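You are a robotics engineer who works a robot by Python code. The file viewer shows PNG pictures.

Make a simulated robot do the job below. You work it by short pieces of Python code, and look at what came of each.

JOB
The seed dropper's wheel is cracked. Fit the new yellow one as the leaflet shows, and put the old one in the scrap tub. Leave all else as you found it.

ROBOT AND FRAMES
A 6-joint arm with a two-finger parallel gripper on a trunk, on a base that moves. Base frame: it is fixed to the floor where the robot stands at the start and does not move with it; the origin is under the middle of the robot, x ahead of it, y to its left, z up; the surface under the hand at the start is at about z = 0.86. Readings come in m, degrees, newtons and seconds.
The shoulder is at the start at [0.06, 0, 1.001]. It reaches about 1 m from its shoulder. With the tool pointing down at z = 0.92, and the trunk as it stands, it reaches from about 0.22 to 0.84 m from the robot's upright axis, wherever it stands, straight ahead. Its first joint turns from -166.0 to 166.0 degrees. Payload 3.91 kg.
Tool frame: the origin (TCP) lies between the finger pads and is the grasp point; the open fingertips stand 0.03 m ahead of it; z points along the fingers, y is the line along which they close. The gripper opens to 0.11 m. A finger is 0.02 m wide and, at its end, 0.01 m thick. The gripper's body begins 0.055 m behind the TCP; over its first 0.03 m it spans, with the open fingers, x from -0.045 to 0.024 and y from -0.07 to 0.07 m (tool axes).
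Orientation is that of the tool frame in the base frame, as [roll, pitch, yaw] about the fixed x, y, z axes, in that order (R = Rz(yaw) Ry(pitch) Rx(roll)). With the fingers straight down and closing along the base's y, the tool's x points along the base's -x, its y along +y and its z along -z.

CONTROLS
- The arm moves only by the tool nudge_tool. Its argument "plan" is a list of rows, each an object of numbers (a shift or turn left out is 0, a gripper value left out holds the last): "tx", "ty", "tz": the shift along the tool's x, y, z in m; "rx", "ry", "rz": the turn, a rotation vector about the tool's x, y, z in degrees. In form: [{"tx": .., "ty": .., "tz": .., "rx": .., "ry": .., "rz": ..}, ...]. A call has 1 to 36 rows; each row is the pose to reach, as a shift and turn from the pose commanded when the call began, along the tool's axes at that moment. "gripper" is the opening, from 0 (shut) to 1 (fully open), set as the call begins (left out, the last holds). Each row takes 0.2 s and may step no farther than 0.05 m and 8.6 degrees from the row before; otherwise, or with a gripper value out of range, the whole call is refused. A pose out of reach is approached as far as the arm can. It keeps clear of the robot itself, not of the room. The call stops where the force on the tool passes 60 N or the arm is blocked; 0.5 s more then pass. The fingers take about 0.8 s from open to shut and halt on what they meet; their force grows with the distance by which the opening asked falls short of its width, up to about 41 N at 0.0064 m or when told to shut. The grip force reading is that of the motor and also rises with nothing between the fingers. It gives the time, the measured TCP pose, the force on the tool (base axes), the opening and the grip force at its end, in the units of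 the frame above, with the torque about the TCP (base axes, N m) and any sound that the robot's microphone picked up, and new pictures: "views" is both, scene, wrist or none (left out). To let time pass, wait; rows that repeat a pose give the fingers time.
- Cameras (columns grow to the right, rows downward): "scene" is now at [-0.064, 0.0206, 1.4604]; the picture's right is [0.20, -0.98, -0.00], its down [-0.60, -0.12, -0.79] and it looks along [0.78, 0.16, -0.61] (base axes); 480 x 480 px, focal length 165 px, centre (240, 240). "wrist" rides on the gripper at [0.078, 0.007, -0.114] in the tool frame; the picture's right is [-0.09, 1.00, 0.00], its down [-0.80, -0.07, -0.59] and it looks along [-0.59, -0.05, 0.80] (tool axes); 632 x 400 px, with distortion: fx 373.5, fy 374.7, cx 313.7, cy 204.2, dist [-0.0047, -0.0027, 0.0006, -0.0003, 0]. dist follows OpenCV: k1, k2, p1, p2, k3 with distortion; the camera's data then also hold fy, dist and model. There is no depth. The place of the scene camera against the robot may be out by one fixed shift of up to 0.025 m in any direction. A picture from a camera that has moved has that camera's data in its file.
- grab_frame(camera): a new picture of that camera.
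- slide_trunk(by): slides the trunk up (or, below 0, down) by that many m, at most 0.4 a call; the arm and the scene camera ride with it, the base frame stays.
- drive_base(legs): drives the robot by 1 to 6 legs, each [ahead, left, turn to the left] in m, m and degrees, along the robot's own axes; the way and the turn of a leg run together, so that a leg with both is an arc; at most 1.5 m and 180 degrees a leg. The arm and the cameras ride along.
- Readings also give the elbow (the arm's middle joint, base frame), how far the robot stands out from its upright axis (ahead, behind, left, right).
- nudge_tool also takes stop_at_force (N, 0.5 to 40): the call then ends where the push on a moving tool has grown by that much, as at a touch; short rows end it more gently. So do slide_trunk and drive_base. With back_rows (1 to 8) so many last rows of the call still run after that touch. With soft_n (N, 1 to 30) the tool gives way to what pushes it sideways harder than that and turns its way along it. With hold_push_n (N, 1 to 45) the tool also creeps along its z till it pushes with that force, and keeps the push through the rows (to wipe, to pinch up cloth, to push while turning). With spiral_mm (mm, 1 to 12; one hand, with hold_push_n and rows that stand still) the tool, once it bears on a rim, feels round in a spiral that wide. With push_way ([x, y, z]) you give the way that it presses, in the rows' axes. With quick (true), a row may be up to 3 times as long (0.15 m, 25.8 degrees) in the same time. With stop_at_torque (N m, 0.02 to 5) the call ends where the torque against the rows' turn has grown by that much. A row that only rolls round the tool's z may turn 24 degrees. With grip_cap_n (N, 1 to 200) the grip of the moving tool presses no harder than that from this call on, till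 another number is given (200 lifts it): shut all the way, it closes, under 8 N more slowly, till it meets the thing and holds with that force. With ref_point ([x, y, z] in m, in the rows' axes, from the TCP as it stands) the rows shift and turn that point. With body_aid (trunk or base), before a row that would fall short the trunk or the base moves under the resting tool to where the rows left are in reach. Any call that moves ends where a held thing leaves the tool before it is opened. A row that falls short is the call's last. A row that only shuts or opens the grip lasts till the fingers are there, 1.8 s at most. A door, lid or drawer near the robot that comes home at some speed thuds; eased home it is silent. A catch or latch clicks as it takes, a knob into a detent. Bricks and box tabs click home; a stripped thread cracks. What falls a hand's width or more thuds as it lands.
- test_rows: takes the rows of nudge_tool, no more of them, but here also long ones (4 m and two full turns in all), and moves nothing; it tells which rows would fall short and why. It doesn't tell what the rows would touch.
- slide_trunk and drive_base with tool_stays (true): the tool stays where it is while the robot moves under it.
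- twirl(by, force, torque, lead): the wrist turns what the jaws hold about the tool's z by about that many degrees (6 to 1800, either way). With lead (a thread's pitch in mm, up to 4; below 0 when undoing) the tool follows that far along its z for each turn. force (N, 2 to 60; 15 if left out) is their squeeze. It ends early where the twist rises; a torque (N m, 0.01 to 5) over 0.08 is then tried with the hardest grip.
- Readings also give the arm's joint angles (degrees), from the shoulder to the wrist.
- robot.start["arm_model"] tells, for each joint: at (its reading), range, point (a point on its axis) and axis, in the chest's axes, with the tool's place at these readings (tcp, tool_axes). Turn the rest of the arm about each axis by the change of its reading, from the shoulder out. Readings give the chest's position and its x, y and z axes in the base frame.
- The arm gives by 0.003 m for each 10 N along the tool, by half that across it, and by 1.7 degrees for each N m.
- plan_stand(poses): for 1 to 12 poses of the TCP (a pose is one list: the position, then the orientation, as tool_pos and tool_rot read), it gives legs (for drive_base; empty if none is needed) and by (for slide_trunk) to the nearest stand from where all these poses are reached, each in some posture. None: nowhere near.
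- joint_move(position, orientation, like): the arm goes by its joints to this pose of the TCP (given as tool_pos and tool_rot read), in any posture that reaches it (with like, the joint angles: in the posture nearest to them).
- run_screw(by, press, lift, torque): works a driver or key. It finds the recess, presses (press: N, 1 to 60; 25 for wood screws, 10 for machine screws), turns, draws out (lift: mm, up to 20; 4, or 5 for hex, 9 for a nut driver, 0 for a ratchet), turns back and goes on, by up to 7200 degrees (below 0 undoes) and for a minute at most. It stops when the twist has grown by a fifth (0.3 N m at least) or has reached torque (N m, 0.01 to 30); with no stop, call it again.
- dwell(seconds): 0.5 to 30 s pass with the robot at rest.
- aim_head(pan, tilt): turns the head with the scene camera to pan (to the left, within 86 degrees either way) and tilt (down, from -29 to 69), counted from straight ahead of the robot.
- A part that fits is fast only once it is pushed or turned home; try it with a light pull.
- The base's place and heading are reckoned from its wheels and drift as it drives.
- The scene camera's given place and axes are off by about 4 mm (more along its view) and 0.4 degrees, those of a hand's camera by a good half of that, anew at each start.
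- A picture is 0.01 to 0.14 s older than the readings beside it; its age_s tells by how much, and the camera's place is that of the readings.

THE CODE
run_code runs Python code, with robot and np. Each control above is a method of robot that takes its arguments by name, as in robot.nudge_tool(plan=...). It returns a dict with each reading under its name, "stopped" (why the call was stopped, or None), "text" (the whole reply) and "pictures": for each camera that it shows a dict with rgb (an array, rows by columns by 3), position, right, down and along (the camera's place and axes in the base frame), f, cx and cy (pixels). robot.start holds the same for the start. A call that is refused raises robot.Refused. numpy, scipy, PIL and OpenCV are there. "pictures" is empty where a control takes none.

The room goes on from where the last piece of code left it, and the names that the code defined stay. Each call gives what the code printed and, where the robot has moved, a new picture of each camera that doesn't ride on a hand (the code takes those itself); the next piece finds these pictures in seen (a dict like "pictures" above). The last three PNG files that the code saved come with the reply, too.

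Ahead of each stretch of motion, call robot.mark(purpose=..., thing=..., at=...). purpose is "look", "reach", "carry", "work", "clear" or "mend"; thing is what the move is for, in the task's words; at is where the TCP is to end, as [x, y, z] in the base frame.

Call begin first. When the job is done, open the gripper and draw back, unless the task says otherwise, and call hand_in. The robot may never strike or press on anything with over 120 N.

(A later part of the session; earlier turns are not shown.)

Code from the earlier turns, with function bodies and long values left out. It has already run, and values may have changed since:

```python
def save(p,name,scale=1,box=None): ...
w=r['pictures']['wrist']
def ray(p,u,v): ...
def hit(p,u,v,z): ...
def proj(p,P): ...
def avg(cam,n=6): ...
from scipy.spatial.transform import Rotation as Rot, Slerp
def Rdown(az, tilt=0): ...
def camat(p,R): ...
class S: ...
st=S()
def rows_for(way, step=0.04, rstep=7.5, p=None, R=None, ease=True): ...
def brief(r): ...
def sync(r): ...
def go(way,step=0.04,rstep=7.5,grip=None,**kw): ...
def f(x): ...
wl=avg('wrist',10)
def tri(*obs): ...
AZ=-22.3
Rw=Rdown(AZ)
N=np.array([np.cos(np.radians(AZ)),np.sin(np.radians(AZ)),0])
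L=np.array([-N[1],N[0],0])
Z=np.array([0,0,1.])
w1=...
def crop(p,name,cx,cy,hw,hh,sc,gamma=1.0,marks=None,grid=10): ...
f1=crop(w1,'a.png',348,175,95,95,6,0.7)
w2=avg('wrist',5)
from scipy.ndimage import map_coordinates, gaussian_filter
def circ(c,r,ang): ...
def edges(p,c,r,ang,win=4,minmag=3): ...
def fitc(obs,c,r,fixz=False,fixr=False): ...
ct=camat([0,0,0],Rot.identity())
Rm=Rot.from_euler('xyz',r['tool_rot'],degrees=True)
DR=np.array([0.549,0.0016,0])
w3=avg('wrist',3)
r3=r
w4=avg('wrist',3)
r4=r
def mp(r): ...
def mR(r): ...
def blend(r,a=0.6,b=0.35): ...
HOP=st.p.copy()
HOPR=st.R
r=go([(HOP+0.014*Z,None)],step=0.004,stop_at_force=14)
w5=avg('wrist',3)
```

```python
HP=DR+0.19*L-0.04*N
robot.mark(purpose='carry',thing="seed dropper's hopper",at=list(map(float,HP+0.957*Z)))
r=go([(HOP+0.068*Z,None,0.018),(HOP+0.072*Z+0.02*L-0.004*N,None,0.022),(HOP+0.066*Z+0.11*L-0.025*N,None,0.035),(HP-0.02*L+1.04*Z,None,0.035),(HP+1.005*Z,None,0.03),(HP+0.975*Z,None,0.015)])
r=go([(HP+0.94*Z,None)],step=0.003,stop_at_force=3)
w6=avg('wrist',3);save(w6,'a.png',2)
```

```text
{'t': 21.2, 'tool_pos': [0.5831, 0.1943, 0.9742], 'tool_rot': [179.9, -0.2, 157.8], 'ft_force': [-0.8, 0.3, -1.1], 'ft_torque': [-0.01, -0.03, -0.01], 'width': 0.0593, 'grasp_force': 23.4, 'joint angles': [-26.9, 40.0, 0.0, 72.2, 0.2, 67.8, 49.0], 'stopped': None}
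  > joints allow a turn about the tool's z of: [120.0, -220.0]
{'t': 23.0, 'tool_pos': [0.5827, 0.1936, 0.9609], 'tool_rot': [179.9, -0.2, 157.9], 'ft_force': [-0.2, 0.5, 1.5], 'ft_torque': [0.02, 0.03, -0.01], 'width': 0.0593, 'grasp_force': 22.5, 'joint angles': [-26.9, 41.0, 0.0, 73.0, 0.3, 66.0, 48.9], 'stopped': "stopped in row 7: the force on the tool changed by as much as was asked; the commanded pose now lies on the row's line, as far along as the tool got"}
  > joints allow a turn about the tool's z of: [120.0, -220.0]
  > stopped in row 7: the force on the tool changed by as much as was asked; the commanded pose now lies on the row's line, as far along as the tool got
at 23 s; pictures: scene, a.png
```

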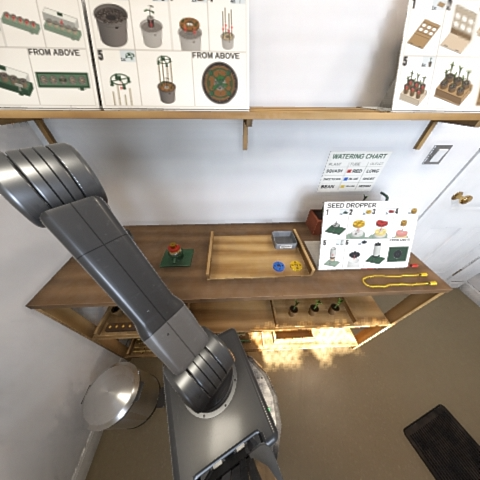

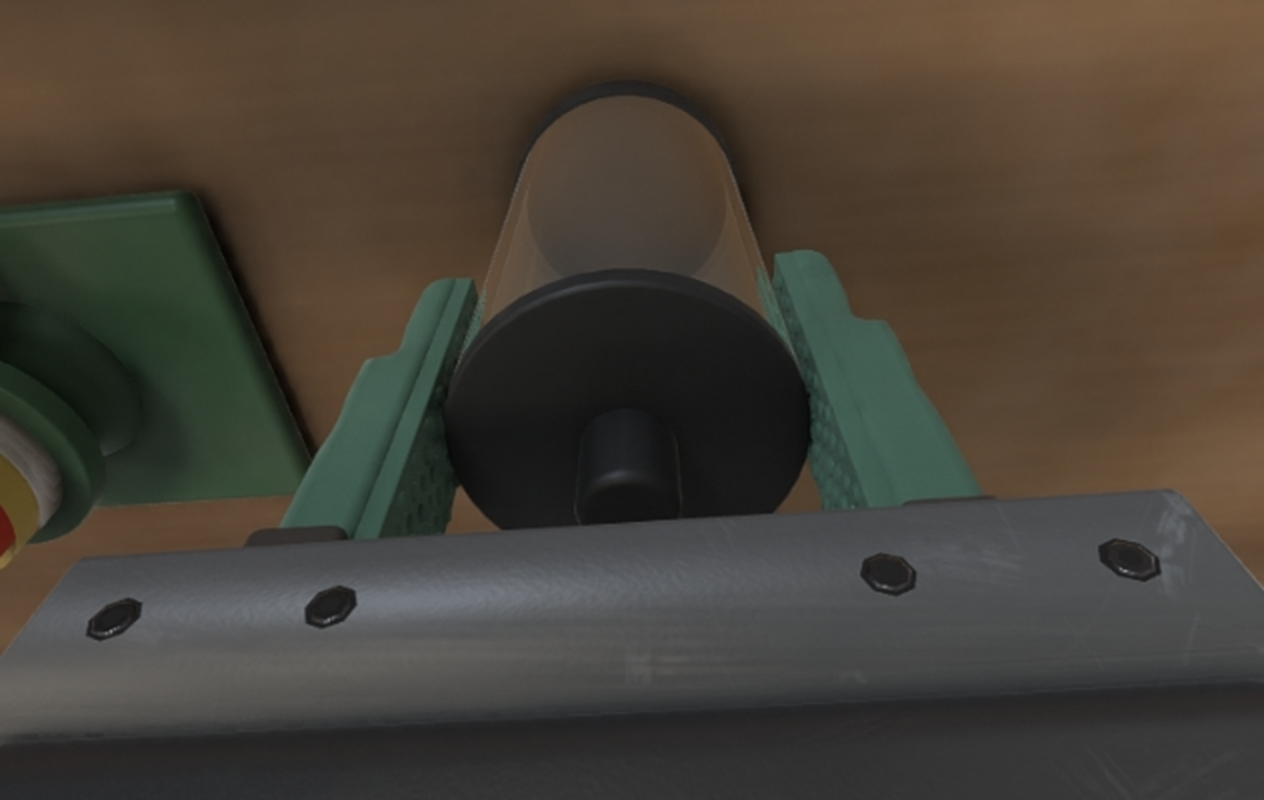

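```python
HPS=mp(r).copy();HPR=mR(r)
st.R=HOPR;st.p=np.array([0.583,0.194,0.9607])
def go(way,step=0.04,rstep=7.5,grip=None,**kw):
    rows,pp,RR=rows_for(way,step,rstep);a=st.p.copy();Ra=st.R
    if grip is not None: kw['gripper']=float(grip)
    r=robot.nudge_tool(plan=rows,**kw)
    st.p,st.R=pp,RR;st.r=r
    if any(k in kw for k in('soft_n','hold_push_n')): st.p=mp(r)
    elif r['stopped']:
        d=pp-a;n=np.linalg.norm(d)
        if len(way)==1 and n>1e-4 and (Ra.inv()*RR).magnitude()<0.01: d/=n;st.p=a+d*((mp(r)-a)@d)
        else: sync(r)
    brief(r);print('  err mm (N,L,Z)',(np.array([N,L,Z])@(mp(r)-st.p)*1000).round(1),'deg',(np.array([N,L,Z])@(mR(r)*st.R.inv()).as_rotvec(degrees=True)).round(2));return r
robot.mark(purpose='clear',thing="seed dropper's hopper",at=[0.583,0.194,1.04])
r=go([(st.p,None)],grip=0.72)
w7=avg('wrist',3);r7=r
robot.mark(purpose='reach',thing="seed dropper's brass nut",at=[0.549,0.0016,0.975])
h=st.p*[1,1,0]
r=go([(h+1.037*Z,None,0.028),(h+1.047*Z-0.02*L,None,0.03),(DR+1.04*Z+0.06*L-0.01*N,Rw,0.04),(DR+1.012*Z,Rw,0.025)])
w8=avg('wrist',5);r8=r;save(w8,'a.png',2);f8=crop(w8,'b.png',314,105,75,75,8,0.7)
```

```text
{'t': 23.6, 'tool_pos': [0.5823, 0.1939, 0.9611], 'tool_rot': [-180.0, -0.2, 157.9], 'ft_force': [-0.1, 0.2, 0.0], 'ft_torque': [0.0, 0.0, -0.02], 'width': 0.0797, 'grasp_force': 0.1, 'joint angles': [-27.0, 41.0, 0.0, 73.1, 0.2, 66.0, 49.0], 'stopped': None}
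  > mean force: [0.03, -0.16, 0.04]
  > joints allow a turn about the tool's z of: [120.0, -220.0]
  err mm (N,L,Z) [-0.6 -0.4  0.4] deg [-0.05  0.1   0.1 ]
{'t': 26.1, 'tool_pos': [0.5483, -0.0002, 1.011], 'tool_rot': [179.9, 0.1, 157.9], 'ft_force': [-0.1, 0.3, -0.3], 'ft_torque': [-0.01, -0.02, 0.02], 'width': 0.0797, 'grasp_force': 0.1, 'joint angles': [-7.6, 29.6, 0.0, 82.7, 0.1, 67.5, 29.7], 'stopped': None}
  > joints allow a turn about the tool's z of: [140.0, -200.0]
  err mm (N,L,Z) [ 0.  -1.9 -1. ] deg [ 0.1 -0.1  0.2]
b.png origin 239 30 scale 8
at 26 s; pictures: scene, a.png, b.png
```

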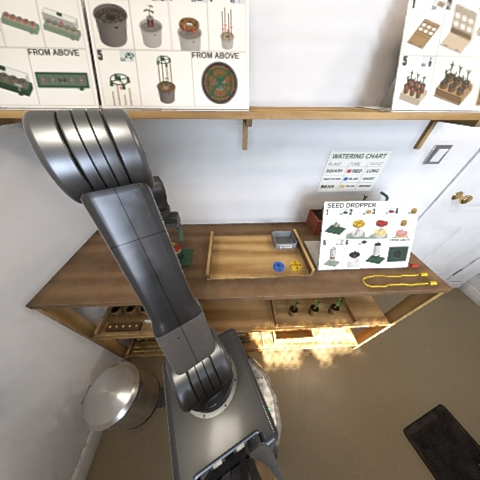

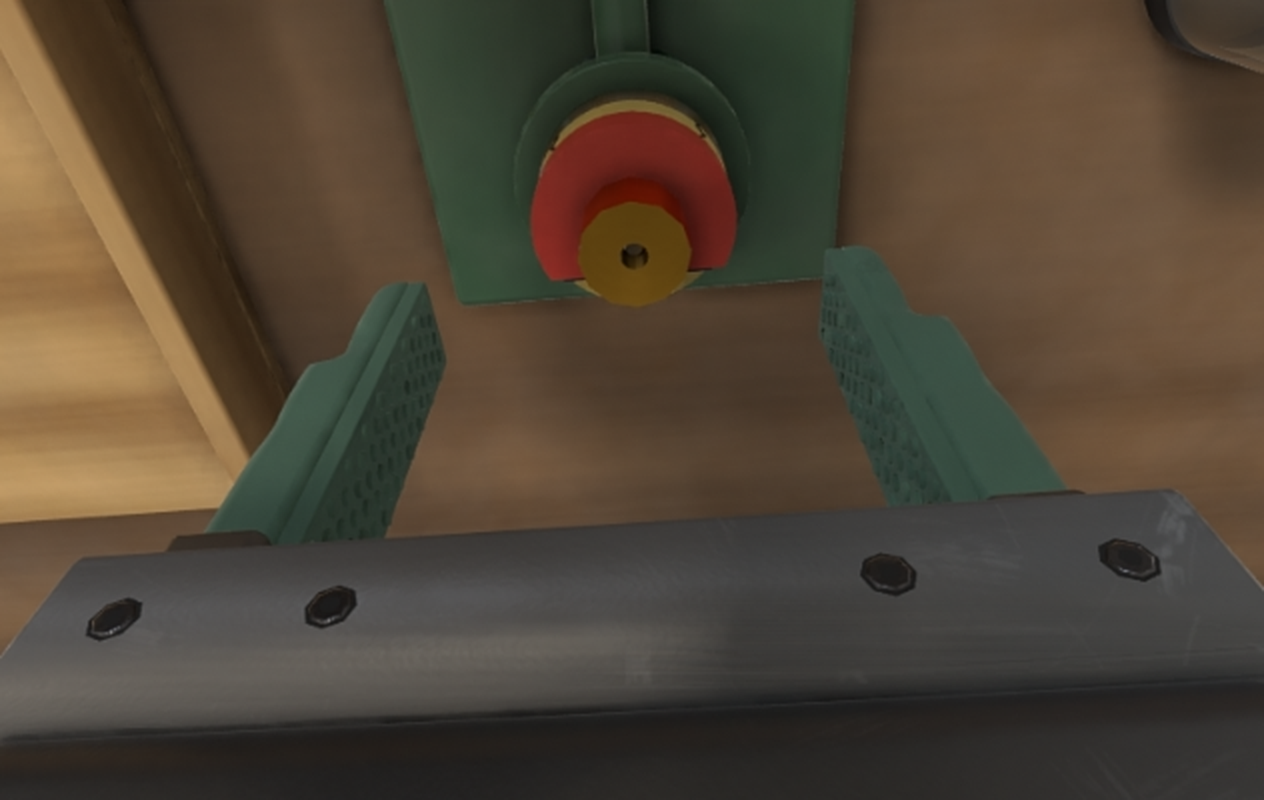

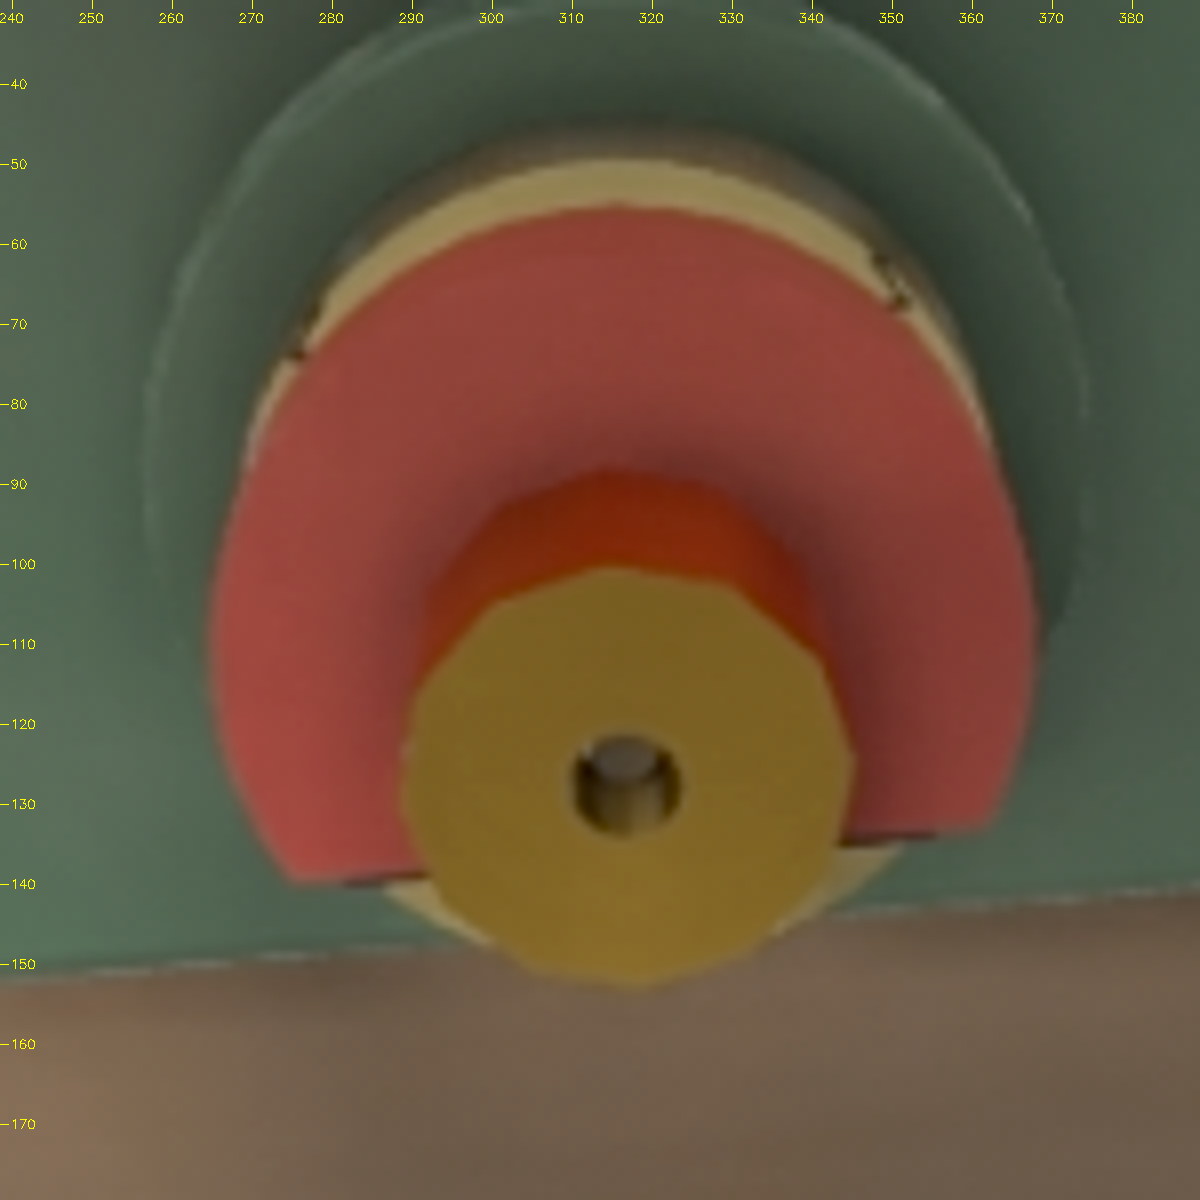

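```python
print(tri((w1,*f1(611,735)),(w8,*f8(627,786))))
print(tri((w1,*f1(611,735)),(w5,624.5/2-.5,237/2-.5)))
for p,rr in[(w3,r3),(w4,r4),(w7,r7),(w8,r8)]:
    print(mR(rr).inv().apply(p['position']-mp(rr)),mR(rr).inv().apply(p['right']),mR(rr).inv().apply(p['along']))
X,_=tri((w1,*f1(611,735)),(w8,*f8(627,786)))
V=[f8(*q) for q in[(614,566),(732,586),(820,660),(855,765),(836,868),(755,952),(640,988),(525,968),(437,898),(399,800),(415,697),(495,605)]]
Vs=np.array([hit(w8,*q,X[2]) for q in V]);print(Vs.mean(0),np.linalg.norm(Vs-Vs.mean(0),axis=1).mean(),np.degrees(np.arctan2((Vs-Vs.mean(0))@L,(Vs-Vs.mean(0))@N))%30)
Pr=[f8(*q) for q in[(208,650),(1038,610),(240,790),(1015,765),(290,878),(993,822)]]
for z in(0.94,0.945,0.95):
    print(z,'nut foot',(hit(w8,*f8(614,466),z)-X)@N,'red front',(hit(w8,*f8(620,252),z)-X)@N,'flat',(hit(w8,*f8(640,853),z)-X)@N,'w',np.linalg.norm(hit(w8,*Pr[0],z)-hit(w8,*Pr[1],z)))
for z in(0.915,0.92,0.925,0.93,0.935,0.94):
    print(z,[((hit(w8,*f8(620,y),z)-X)@N).round(4) for y in(203,158,122)])
a,b=hit(w8,*f8(295,884),0.945),hit(w8,*f8(990,826),0.945);print('flat dir',np.degrees(np.arctan2(*(b-a)[1::-1]))-90)
crop(w7,'a.png',40,230,40,70,8,0.7)
```

```text
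(array([0.5478, 0.002 , 0.9633]), [array([ 0.3, -0.1]), array([-0.5,  0.2])])
(array([0.5472, 0.0026, 0.9641]), [array([ 0.7, -0.3]), array([-1.1,  0.6])])
[ 0.0776  0.0076 -0.114 ] [-0.0864  0.9962 -0.0002] [-0.5921 -0.0512  0.8042]
[ 0.0771  0.0063 -0.1128] [-0.0895  0.9959 -0.0005] [-0.5918 -0.0528  0.8042]
[ 0.0773  0.0079 -0.1131] [-0.0888  0.9961 -0.0016] [-0.592  -0.0514  0.8043]
[ 0.0767  0.0071 -0.1148] [-0.0881  0.9961 -0.0008] [-0.5915 -0.0518  0.8046]
[0.5477 0.0023 0.9633] 0.013452461178362045 [28.5474 29.141  29.9042  0.2532  1.7671  0.6235 28.8519 28.156  28.0645
 29.3746  1.2264 29.6392]
0.94 nut foot -0.010964323526608156 red front -0.023927850171261002 flat 0.01573344524405497 w 0.05404368136292166
0.945 nut foot -0.012705802368535857 red front -0.02532028413853469 flat 0.013273125024349483 w 0.052588547238987315
0.95 nut foot -0.014447281210463559 red front -0.026712718105808372 flat 0.0108128048046441 w 0.05113341311505298
0.915 [np.float64(-0.0202), np.float64(-0.0231), np.float64(-0.0254)]
0.92 [np.float64(-0.0215), np.float64(-0.0243), np.float64(-0.0265)]
0.925 [np.float64(-0.0228), np.float64(-0.0256), np.float64(-0.0277)]
0.93 [np.float64(-0.0241), np.float64(-0.0268), np.float64(-0.0289)]
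0.935 [np.float64(-0.0254), np.float64(-0.0281), np.float64(-0.0301)]
0.94 [np.float64(-0.0268), np.float64(-0.0293), np.float64(-0.0313)]
flat dir -21.999048120311755
a.png origin 0 160 scale 8
at 26 s; pictures: a.png
```

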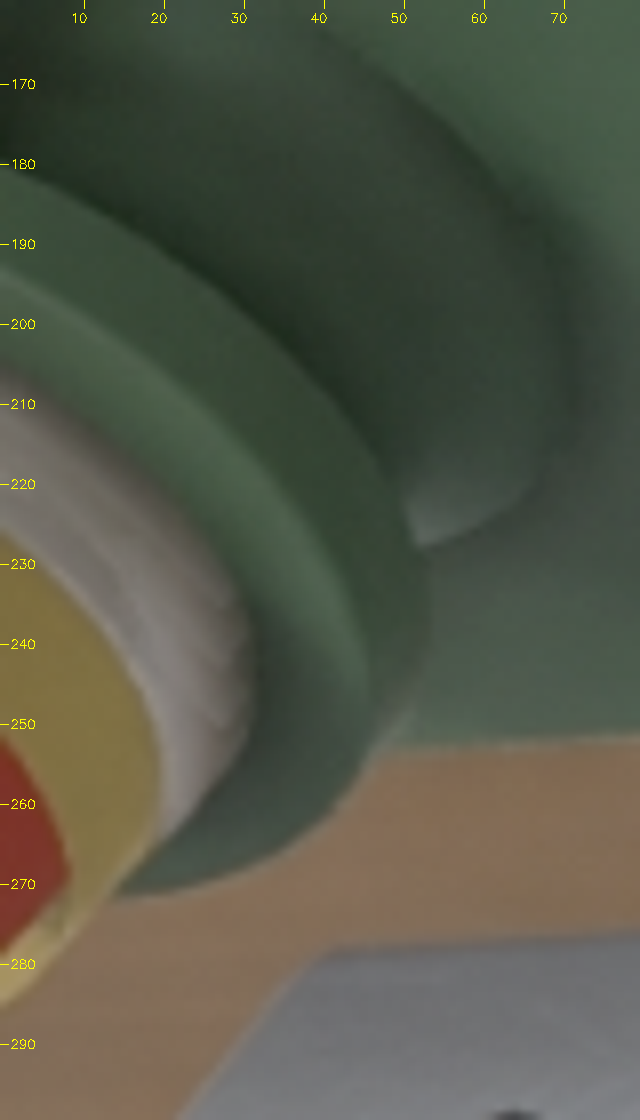

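```python
r5=dict(tool_pos=[0.5493,0.0012,1.0232],tool_rot=[179.9,-0.2,157.9]);r1=dict(tool_pos=[0.4507,0.0154,1.0812],tool_rot=[180,-0.1,157.8]);r2=dict(tool_pos=[0.5546,-0.0005,1.0491],tool_rot=[-180,0.1,157.3]);r6=dict(tool_pos=[0.5827,0.1936,0.9609],tool_rot=[179.9,-0.2,157.9])
rl=dict(tool_pos=[-0.0103,-0.6583,1.2168],tool_rot=[-171.1,22.0,155.1])
LOG=[(w,robot.start),(wl,rl),(w1,r1),(w2,r2),(w3,r3),(w4,r4),(w5,r5),(w6,r6),(w7,r7),(w8,r8)]
def cR(p): return Rot.from_matrix(np.array([p['right'],p['down'],p['along']]).T)
ps=np.array([mR(rr).inv().apply(p['position']-mp(rr)) for p,rr in LOG]);print(ps,ps.mean(0),ps.std(0))
MR=Rot.concatenate([mR(rr).inv()*cR(p) for p,rr in LOG]).mean();MP=ps.mean(0)
CAM=dict(zip(('right','down','along'),MR.as_matrix().T));CAM['position']=MP;print(CAM)
def tfc(p):
    R=cR(p)*MR.inv();return p['position']-R.apply(MP),R
for p,rr in LOG[2:7]+LOG[9:]:
    E=edges(p,[0.548,0.002,0.917],0.0345,np.r_[np.arange(105,165,3.),np.arange(195,256,3.)],win=3,minmag=1.5)
    print(fitc([(p,E)],[0.548,0.002,0.917],0.035,fixz=True),fitc([(camat(mp(rr),mR(rr)),E)],[0.548,0.002,0.917],0.035,fixz=True)[0],tfc(p)[0],tfc(p)[1].as_euler('xyz',degrees=True))
```

```text
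[[ 0.0767  0.0072 -0.1128]
 [ 0.076   0.0073 -0.1139]
 [ 0.0758  0.0078 -0.113 ]
 [ 0.0771  0.0073 -0.1136]
 [ 0.0776  0.0076 -0.114 ]
 [ 0.0771  0.0063 -0.1128]
 [ 0.0783  0.0086 -0.1157]
 [ 0.0774  0.008  -0.1131]
 [ 0.0773  0.0079 -0.1131]
 [ 0.0767  0.0071 -0.1148]] [ 0.077   0.0075 -0.1137] [0.0007 0.0006 0.0009]
{'right': array([-0.0881,  0.9961, -0.0005]), 'down': array([-0.8007, -0.0711, -0.5948]), 'along': array([-0.5925, -0.052 ,  0.8039]), 'position': array([ 0.077 ,  0.0075, -0.1137])}
(array([0.5486, 0.0018, 0.916 ]), np.float64(0.033596305164997606), np.float64(0.391330934925431)) [0.5475 0.0019 0.9179] [0.4521 0.0152 1.0805] [179.9823  -0.0493 157.7764]
(array([0.5463, 0.0025, 0.917 ]), np.float64(0.03235956884378135), np.float64(0.17188756945435424)) [0.5468 0.0032 0.9175] [ 0.5543 -0.0009  1.049 ] [-179.8426    0.0834  157.3152]
(array([0.548 , 0.0024, 0.9271]), np.float64(0.03432274026319157), np.float64(0.5797197338345516)) [0.5485 0.002  0.917 ] [0.5496 0.0035 1.0111] [-179.7866   -0.0339  157.8985]
(array([0.5466, 0.0026, 0.917 ]), np.float64(0.0329819630318578), np.float64(0.044275469402905304)) [0.5476 0.0036 0.917 ] [0.549  0.0017 1.0096] [179.8965  -0.2401 157.8215]
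(array([0.5453, 0.004 , 0.917 ]), np.float64(0.032565954755758145), np.float64(0.12577399782501275)) [0.5455 0.0029 0.917 ] [0.5485 0.0026 1.0252] [179.9188  -0.1973 157.8902]
(array([0.5459, 0.003 , 0.9157]), np.float64(0.033101746720501375), np.float64(0.08823595074262253)) [0.5457 0.0036 0.9169] [ 0.5483 -0.0006  1.012 ] [179.8809   0.0331 157.9008]
at 26 s; pictures: none, as the robot has not moved
```

```python
def edge_line(p,Pa,Pb,n=15,win=5):
    img=gaussian_filter(p['rgb'].astype(float),(0.7,0.7,0));out=[]
    qa,qb=proj(p,Pa),proj(p,Pb);t=(qb-qa)/np.linalg.norm(qb-qa);nn=np.array([t[1],-t[0]])
    for k in np.linspace(0,1,n):
        q=proj(p,Pa+(Pb-Pa)*k);s=np.arange(-win,win+.01,.1);P=q[None]+s[:,None]*nn
        if P[:,1].min()<1 or P[:,0].min()<1 or P[:,0].max()>630: continue
        v=np.stack([map_coordinates(img[...,c],[P[:,1],P[:,0]],order=1) for c in range(3)],1)
        g=(v[:,1]-v[:,0])/v.sum(1);m=(g[:10].mean()+g[-10:].mean())/2
        i=np.argmin(np.abs(g-m));out.append(P[i])
    return np.array(out)
c0=np.array([0.5477,0.0023,0.877])
for nm,(p,rr) in zip(['w1','w2','w3','w4','w5','w8'],LOG[2:7]+LOG[9:]):
    Es=[edge_line(p,c0+s*0.0695*L-0.01*N,c0+s*0.0695*L+0.025*N) for s in(-1,1)]
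    out=[]
    for cam in(p,camat(mp(rr),mR(rr))):
        l=[np.median([(hit(cam,*q,0.877)-c0)@L for q in E])*1000 for E in Es];out+=[(l[0]+l[1])/2,l[1]-l[0]]
    print(nm,np.round(out,2))
```

```text
w1 [ -0.44 138.93  -0.75 139.16]
w2 [ -0.3  138.42   0.7  138.44]
w3 [  0.96 138.81   0.82 138.64]
w4 [ -0.49 138.15   0.81 138.68]
w5 [  0.31 139.07  -0.62 137.99]
w8 [ -0.42 139.07  -0.01 138.5 ]
at 26 s; pictures: none, as the robot has not moved
```

```python
AXW=np.array([0.5477,0.0023,0]);AX=AXW+0.0009*N-0.0009*L;TIP=0.0253
st.p=tfc(w8)[0].copy()
robot.mark(purpose='reach',thing="seed dropper's brass nut",at=list(map(float,AX+0.977*Z)))
Rn=Rdown(AZ-15.5)
r=go([(AX+0.985*Z,Rn,0.012),(AX+0.9775*Z,Rn,0.004)],grip=0.35)
w9=avg('wrist',5);r9=r;f9=crop(w9,'b.png',314,140,90,80,7,0.7)
```

```text
{'t': 27.6, 'tool_pos': [0.549, 0.0028, 0.9763], 'tool_rot': [-179.9, 0.2, 142.1], 'ft_force': [-1.1, -0.6, -0.6], 'ft_torque': [-0.02, 0.01, -0.04], 'width': 0.0436, 'grasp_force': 0.1, 'joint angles': [-8.1, 32.0, 0.0, 85.3, -0.3, 62.5, 46.1], 'stopped': None}
  > joints allow a turn about the tool's z of: [120.0, -210.0]
  err mm (N,L,Z) [ 0.1  1.9 -1.2] deg [-0.15 -0.17 -0.1 ]
b.png origin 224 60 scale 7
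at 28 s; pictures: scene, b.png
```

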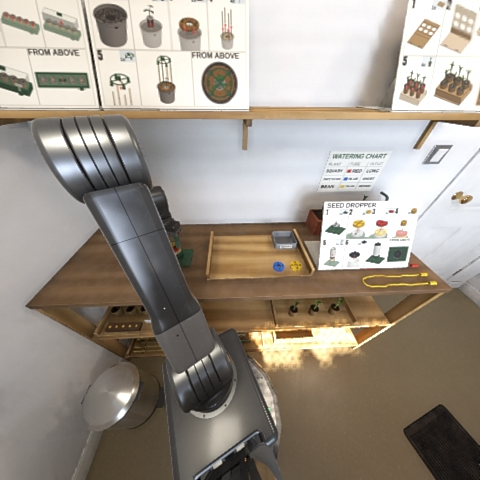

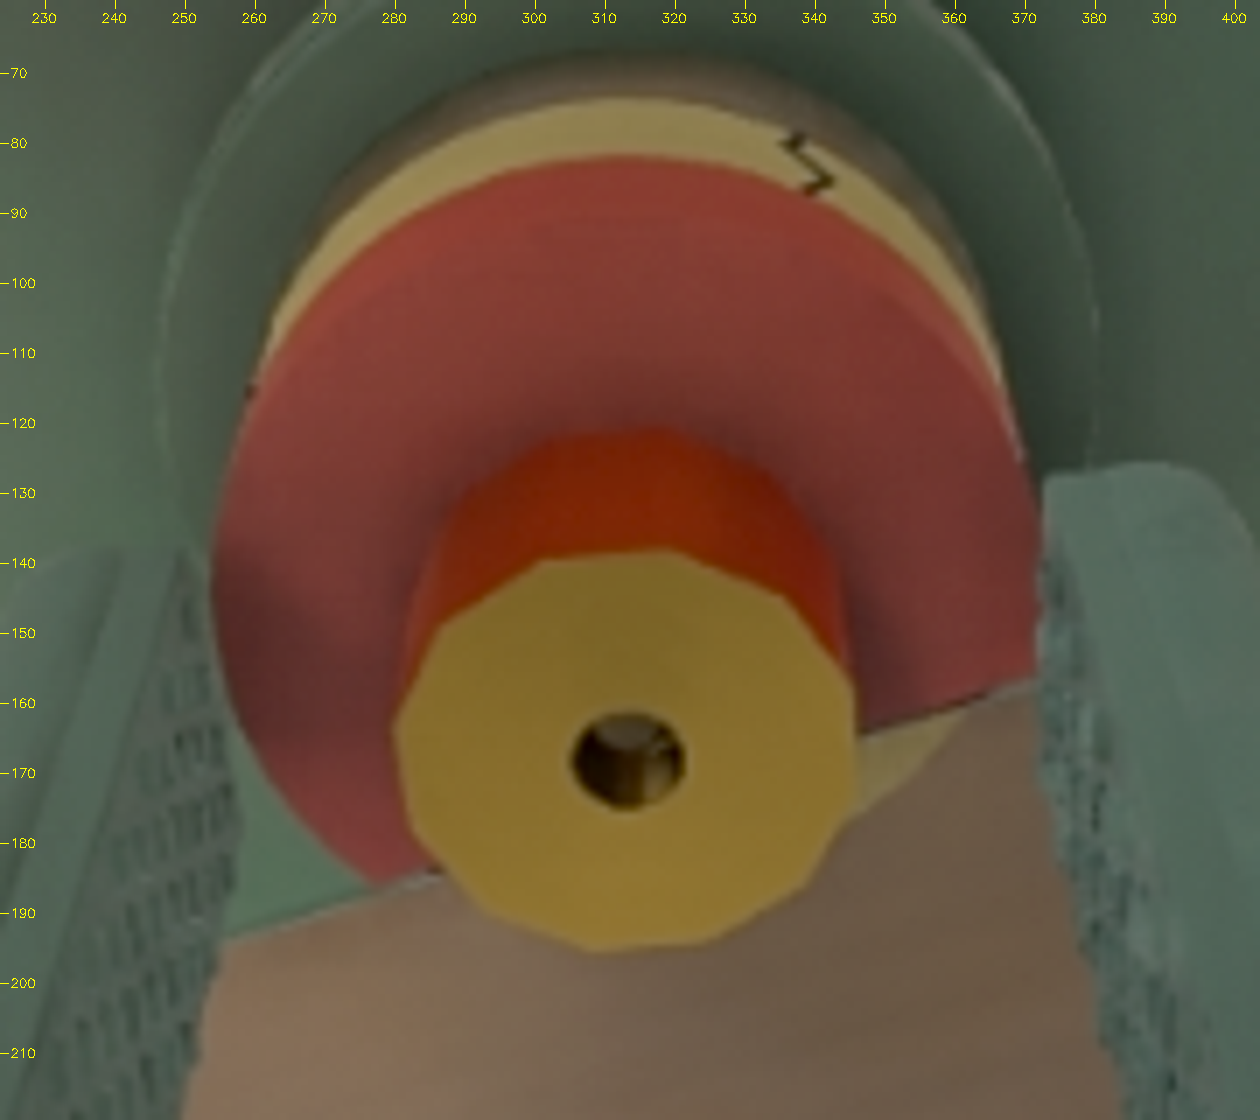

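```python
w9=avg('wrist',3);f9=crop(w9,'b.png',314,140,90,80,7,0.7)
ct=camat([0,0,0],Rot.identity())
def poly_in_tool(px,rad):
    # vertices of a regular polygon (pixels), square to the tool's z -> centre in the tool frame
    P=np.array([hit(ct,*q,0.0) for q in px]);c=P.mean(0);k=rad/np.linalg.norm(P-c,axis=1).mean()
    return ct['position']+(c-ct['position'])*k
V9=[f9(*q) for q in[(540,558),(672,547),(784,596),(852,690),(857,793),(805,886),(708,944),(590,952),(485,910),(411,828),(393,726),(440,623)]]
print(poly_in_tool(V9,0.01345),poly_in_tool(V,0.01345),tfc(w9)[0])
print(tri((w8,*f8(627,786)),(w9,*f9(628,761))))
```

```text
b.png origin 224 60 scale 7
[0.0003 0.0006 0.0145] [0.0017 0.0024 0.0487] [0.5483 0.0037 0.9784]
(array([0.5519, 0.0006, 0.9549]), [array([0.5, 1. ]), array([-0.9, -0.9])])
at 28 s; pictures: b.png
```

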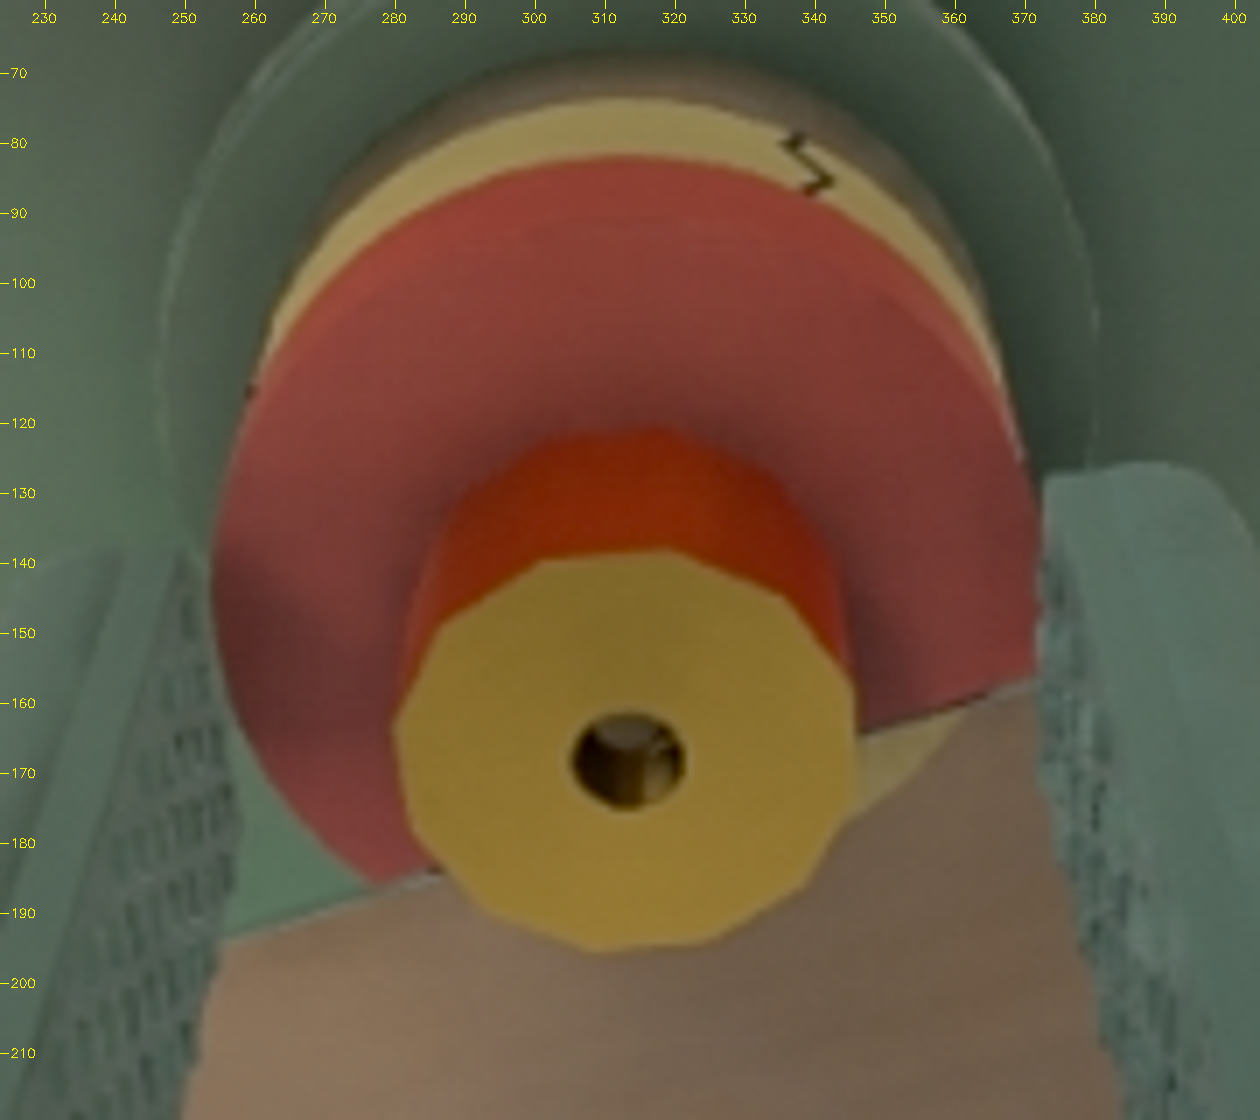

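```python
robot.mark(purpose='work',thing="seed dropper's brass nut",at=list(map(float,AX+0.98*Z)))
r=robot.twirl(by=-360,force=20,torque=0.5,lead=-1.25);brief(r)
w10=avg('wrist',3);r10=r;f10=crop(w10,'b.png',314,140,90,80,7,0.7);save(w10,'a.png',2)
```

```text
{'t': 40.8, 'tool_pos': [0.5499, 0.0031, 0.9802], 'tool_rot': [180.0, 0.1, -37.4], 'ft_force': [-0.1, 0.0, -0.1], 'ft_torque': [0.0, 0.02, 0.0], 'width': 0.0393, 'grasp_force': 0.0, 'joint angles': [-7.9, 32.0, 0.0, 84.7, 0.0, 63.3, -134.7], 'stopped': None}
  > mean force: [0.23, -0.75, -2.62]
  > fingers rolled: -360.0
  > strokes: 3
b.png origin 224 60 scale 7
at 41 s; pictures: scene, b.png, a.png
```

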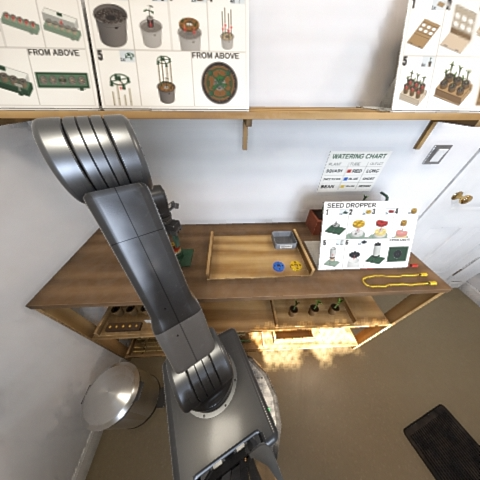

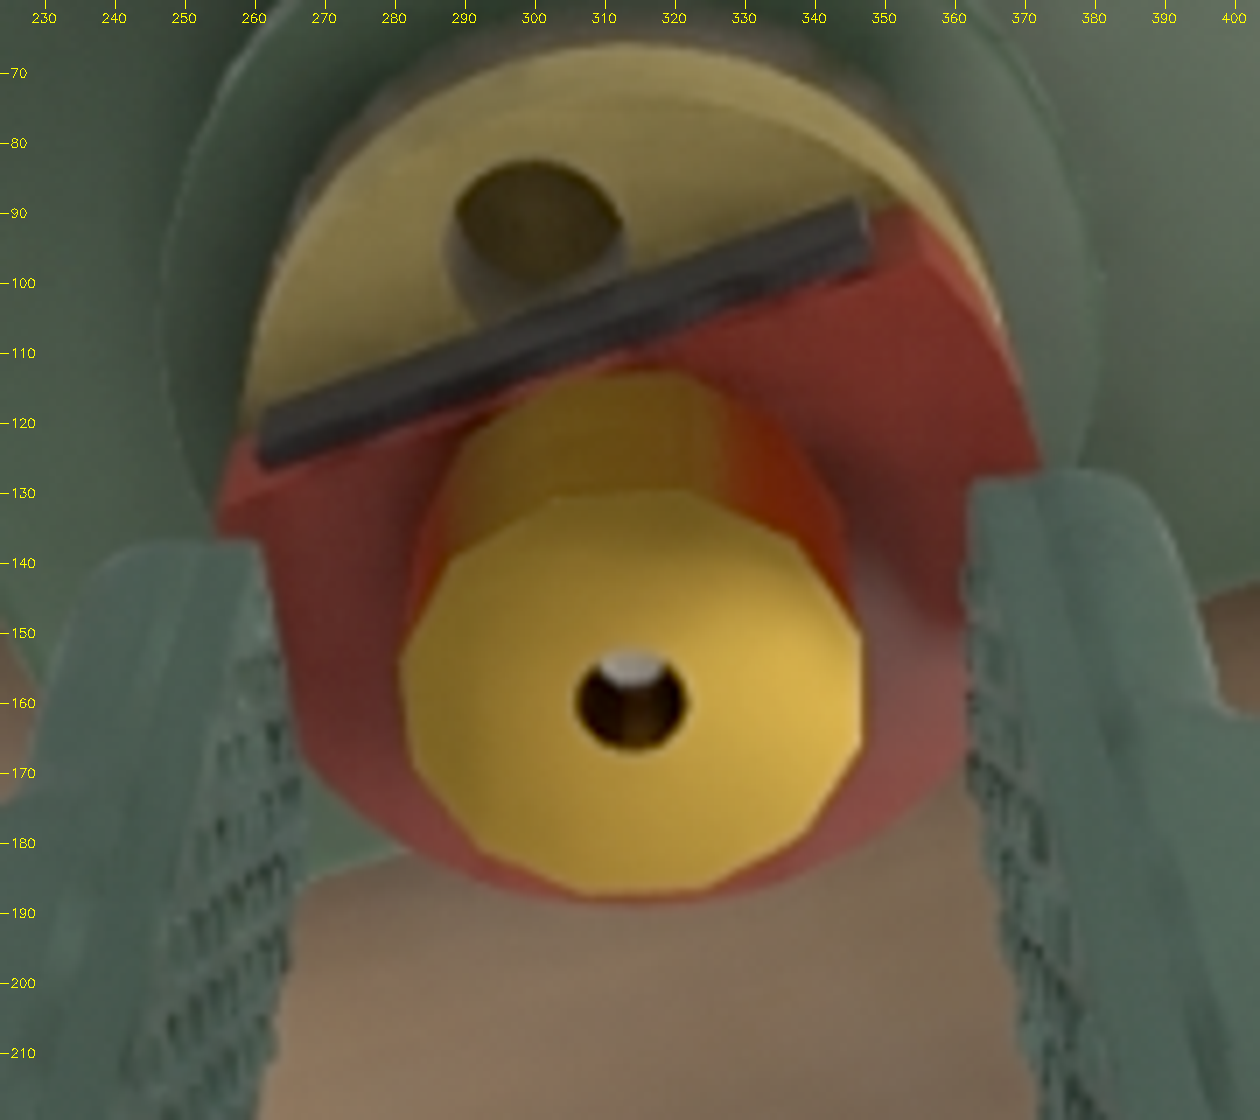

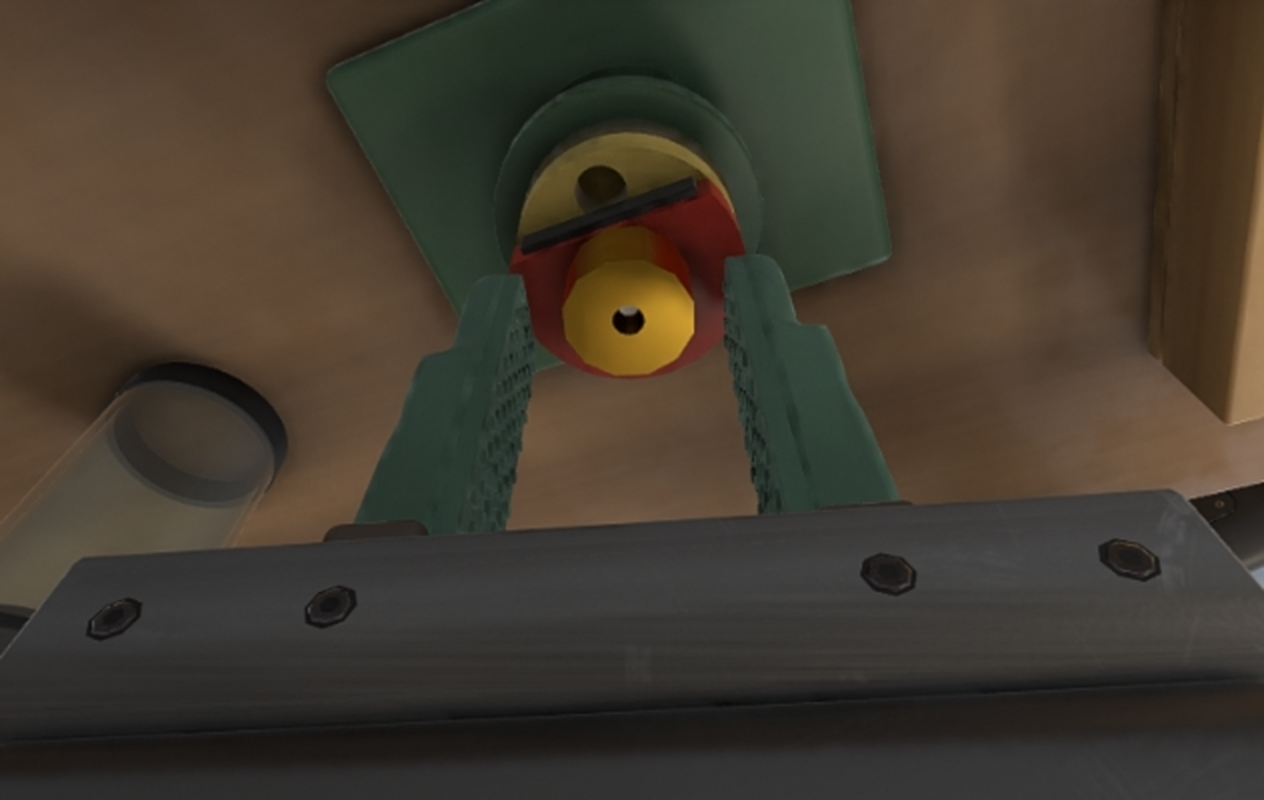

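```python
V10=[f10(*q) for q in[(556,493),(689,489),(799,543),(862,640),(860,742),(803,833),(703,890),(583,894),(480,849),(411,765),(399,662),(450,558)]]
n10=poly_in_tool(V10,0.01345);print(n10,tfc(w10)[0])
def ctp(p):
    c=dict(ct);c['rgb']=p['rgb'];return c
def disc_in_tool(p,c,rad,ang,win=4,it=2,minmag=3):
    # ang measured as in circ(); returns centre in the tool frame with known radius
    cam=ctp(p);c=np.array(c,float)
    for i in range(it):
        E=edges(cam,c,rad,ang,win=win if i==0 else 2,minmag=minmag);c,_,e=fitc([(cam,E)],c,rad,fixr=True)
    return c,e,E
ta=lambda a:np.array(a,float)-AZ   # tool-frame angle -> circ angle
c,e,E=disc_in_tool(w9,[0.0003,0.0006,0.031],0.026,ta(np.r_[70:88:3,-120:-70:3]));print(c,e)
print(hit(ct,*f9(628,97),0.0145+0.0363),hit(ct,*f10(632,42),n10[2]+0.0363),hit(ct,*f10(632,42),n10[2]+0.0373))
print(hit(ct,*f10(635,907),n10[2]+0.0163),hit(ct,*f10(635,907),n10[2]+0.0173))
```

```text
[0.0029 0.0011 0.0165] [0.5516 0.0032 0.981 ]
[-0.0001  0.0007  0.0317] 0.050454864565920715
[0.0262 0.0029 0.0508] [0.0289 0.0034 0.0528] [0.0287 0.0034 0.0538]
[-0.0221 -0.0009  0.0328] [-0.0228 -0.001   0.0338]
at 41 s; pictures: none, as the robot has not moved
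```

```python
r=robot.nudge_tool(plan=[dict(tx=0.0014,tz=0.002)])
r=robot.twirl(by=-1800,force=20,lead=-1.0);brief(r)
w11=avg('wrist',3);r11=r;f11=crop(w11,'b.png',314,140,90,80,7,0.7);save(w11,'a.png',2)
```

```text
{'t': 87.0, 'tool_pos': [0.5495, 0.0023, 0.9873], 'tool_rot': [179.0, 0.1, -27.0], 'ft_force': [-0.3, -0.1, -1.1], 'ft_torque': [-0.01, 0.02, 0.0], 'width': 0.0254, 'grasp_force': 20.0, 'joint angles': [-8.1, 31.6, 0.0, 84.2, -0.8, 64.6, -144.5], 'stopped': 'it has come off its thread and is still held'}
  > fingers rolled: -1090.0
  > strokes: 7
  > stopped: it has come off its thread and is still held
b.png origin 224 60 scale 7
at 87 s; pictures: scene, b.png, a.png
```

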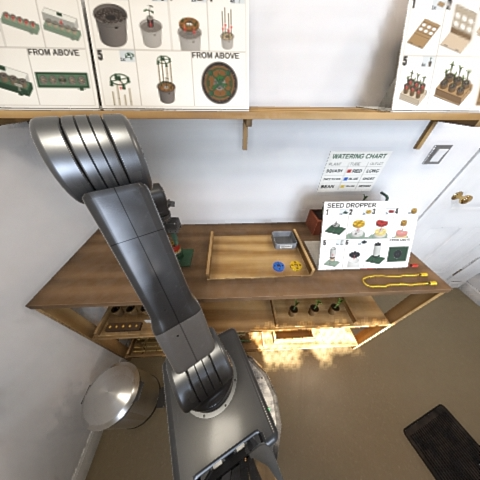

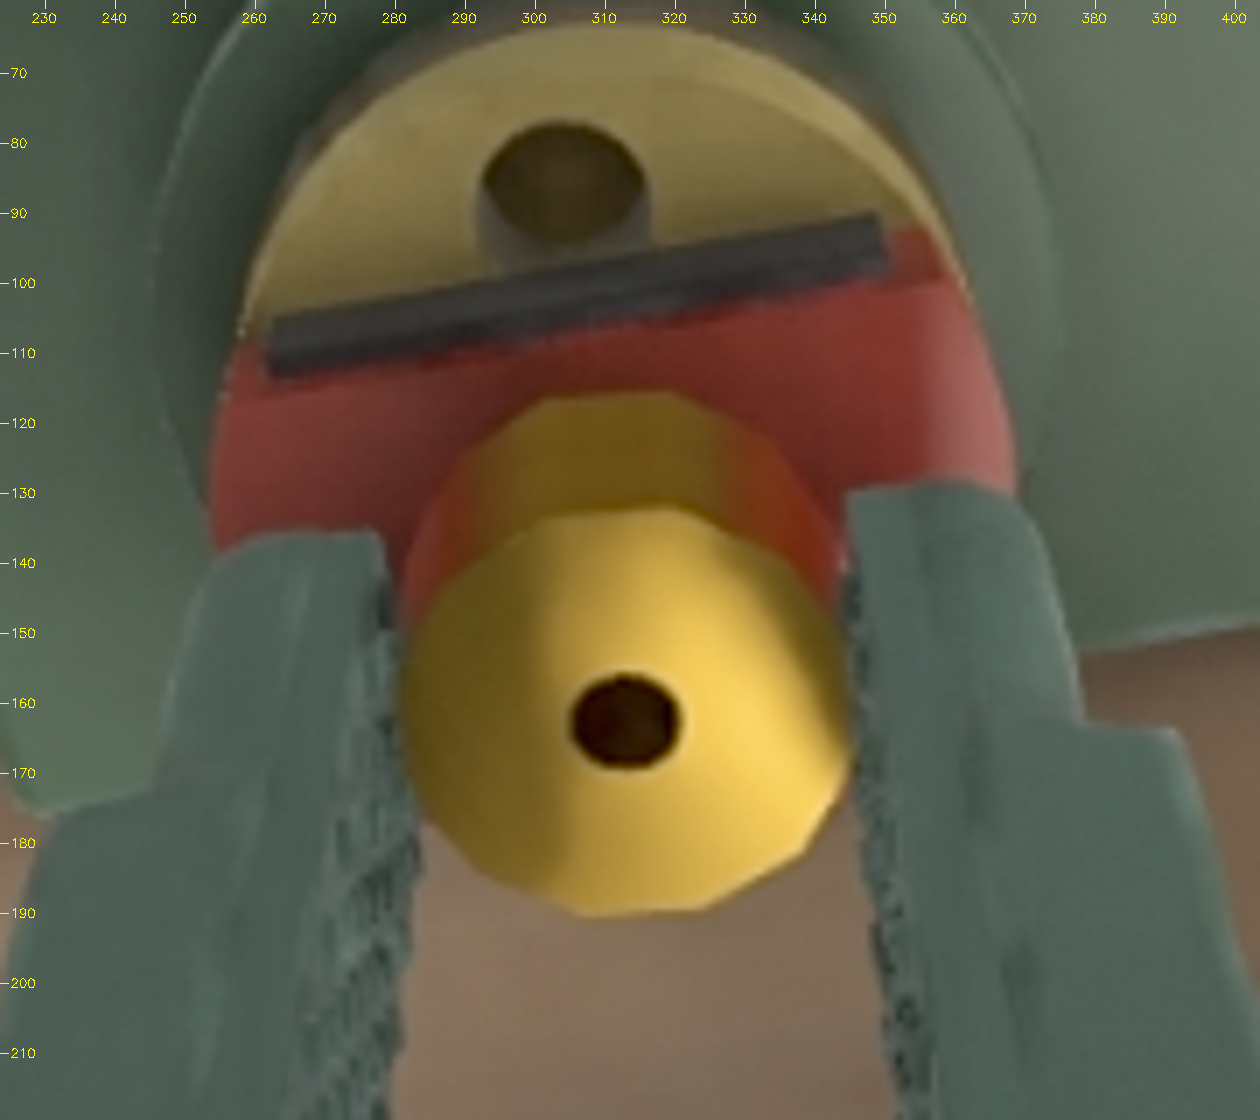

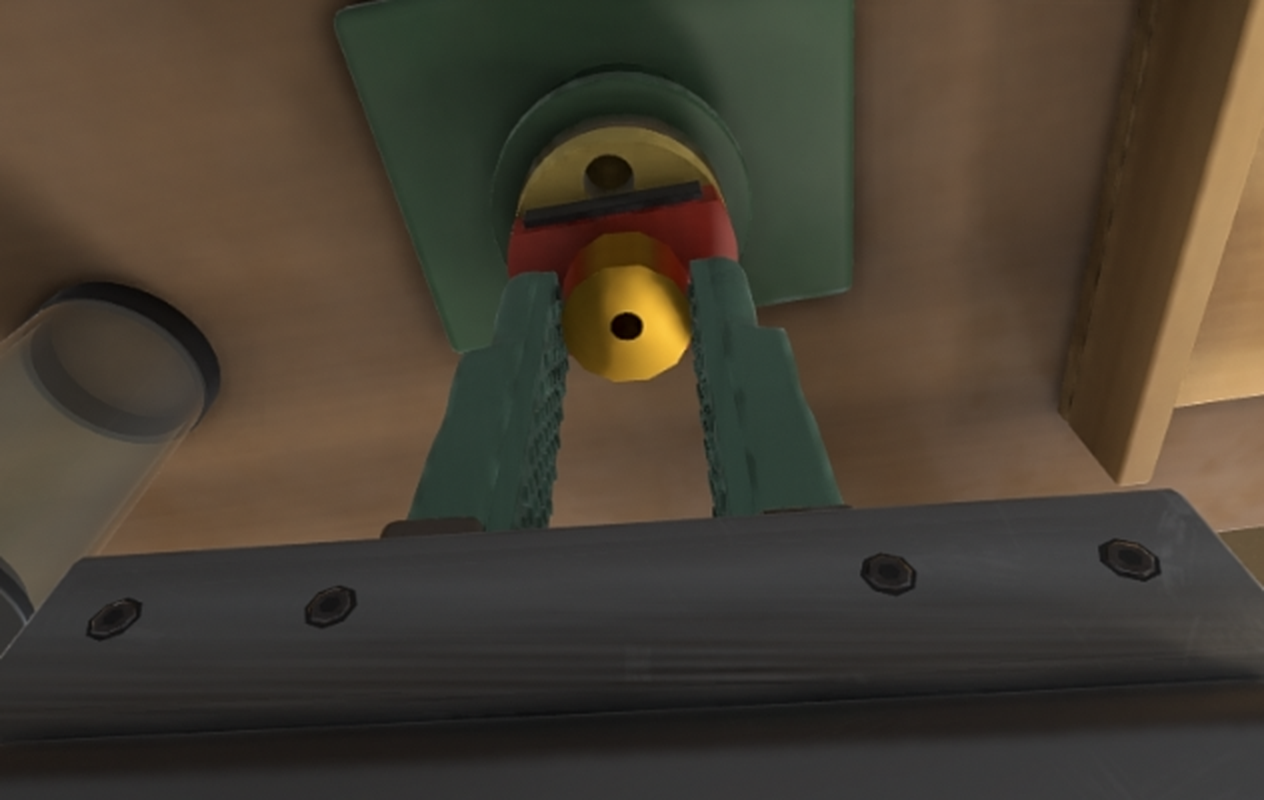

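```python
V11=[f11(*q) for q in[(545,511),(676,506),(788,556),(852,650),(855,755),(800,853),(703,908),(584,917),(478,876),(410,790),(395,686),(443,582)]]
n11=poly_in_tool(V11,0.01345);print(n11,tfc(w11)[0])
st.p=(mp(r)+tfc(w11)[0])/2;st.R=Rot.concatenate([mR(r),tfc(w11)[1]]).mean()
def azof(R): x=-R.as_matrix()[:,0];return np.degrees(np.arctan2(x[1],x[0]))
print(azof(st.R))
NP=AX-0.11*N+0.07*L;h=st.p*[1,1,0]
robot.mark(purpose='carry',thing="seed dropper's brass nut",at=list(map(float,NP+0.899*Z)))
r=go([(h+1.003*Z,None,0.006),(h+1.01*Z-0.015*N+0.01*L,Rdown(AZ+159)),(NP+0.985*Z+0.03*N-0.02*L,Rdown(AZ+110)),(NP+0.95*Z,Rdown(AZ+85)),(NP+0.912*Z,Rdown(AZ+60))],rstep=8.4)
r=go([(NP+0.888*Z,None)],step=0.003,stop_at_force=2.5)
w12=avg('wrist',3);r12=r;save(w12,'a.png',2)
```

```text
[0.0024 0.0008 0.0152] [0.5517 0.003  0.9865]
152.9232957427627
{'t': 90.9, 'tool_pos': [0.472, 0.1072, 0.9125], 'tool_rot': [180.0, -0.1, -142.1], 'ft_force': [0.2, -0.5, -0.9], 'ft_torque': [-0.01, -0.02, 0.0], 'width': 0.0254, 'grasp_force': 24.4, 'joint angles': [-23.2, 31.7, 0.0, 99.7, 0.0, 48.6, -14.5], 'stopped': None}
  > joints allow a turn about the tool's z of: [180.0, -150.0]
  err mm (N,L,Z) [-0.7 -0.8  0.5] deg [-0.09  0.05  0.2 ]
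{'t': 92.8, 'tool_pos': [0.4724, 0.1073, 0.8983], 'tool_rot': [-180.0, -0.2, -142.1], 'ft_force': [-0.2, 1.1, 0.2], 'ft_torque': [0.02, -0.01, -0.02], 'width': 0.0255, 'grasp_force': 23.9, 'joint angles': [-23.4, 33.3, 0.0, 100.4, 0.0, 46.3, -14.5], 'stopped': "stopped in row 7: the force on the tool changed by as much as was asked; the commanded pose now lies on the row's line, as far along as the tool got"}
  > joints allow a turn about the tool's z of: [180.0, -150.0]
  > stopped in row 7: the force on the tool changed by as much as was asked; the commanded pose now lies on the row's line, as far along as the tool got
  err mm (N,L,Z) [-0.4 -0.5  0. ] deg [-0.17  0.1   0.2 ]
at 93 s; pictures: scene, a.png
```

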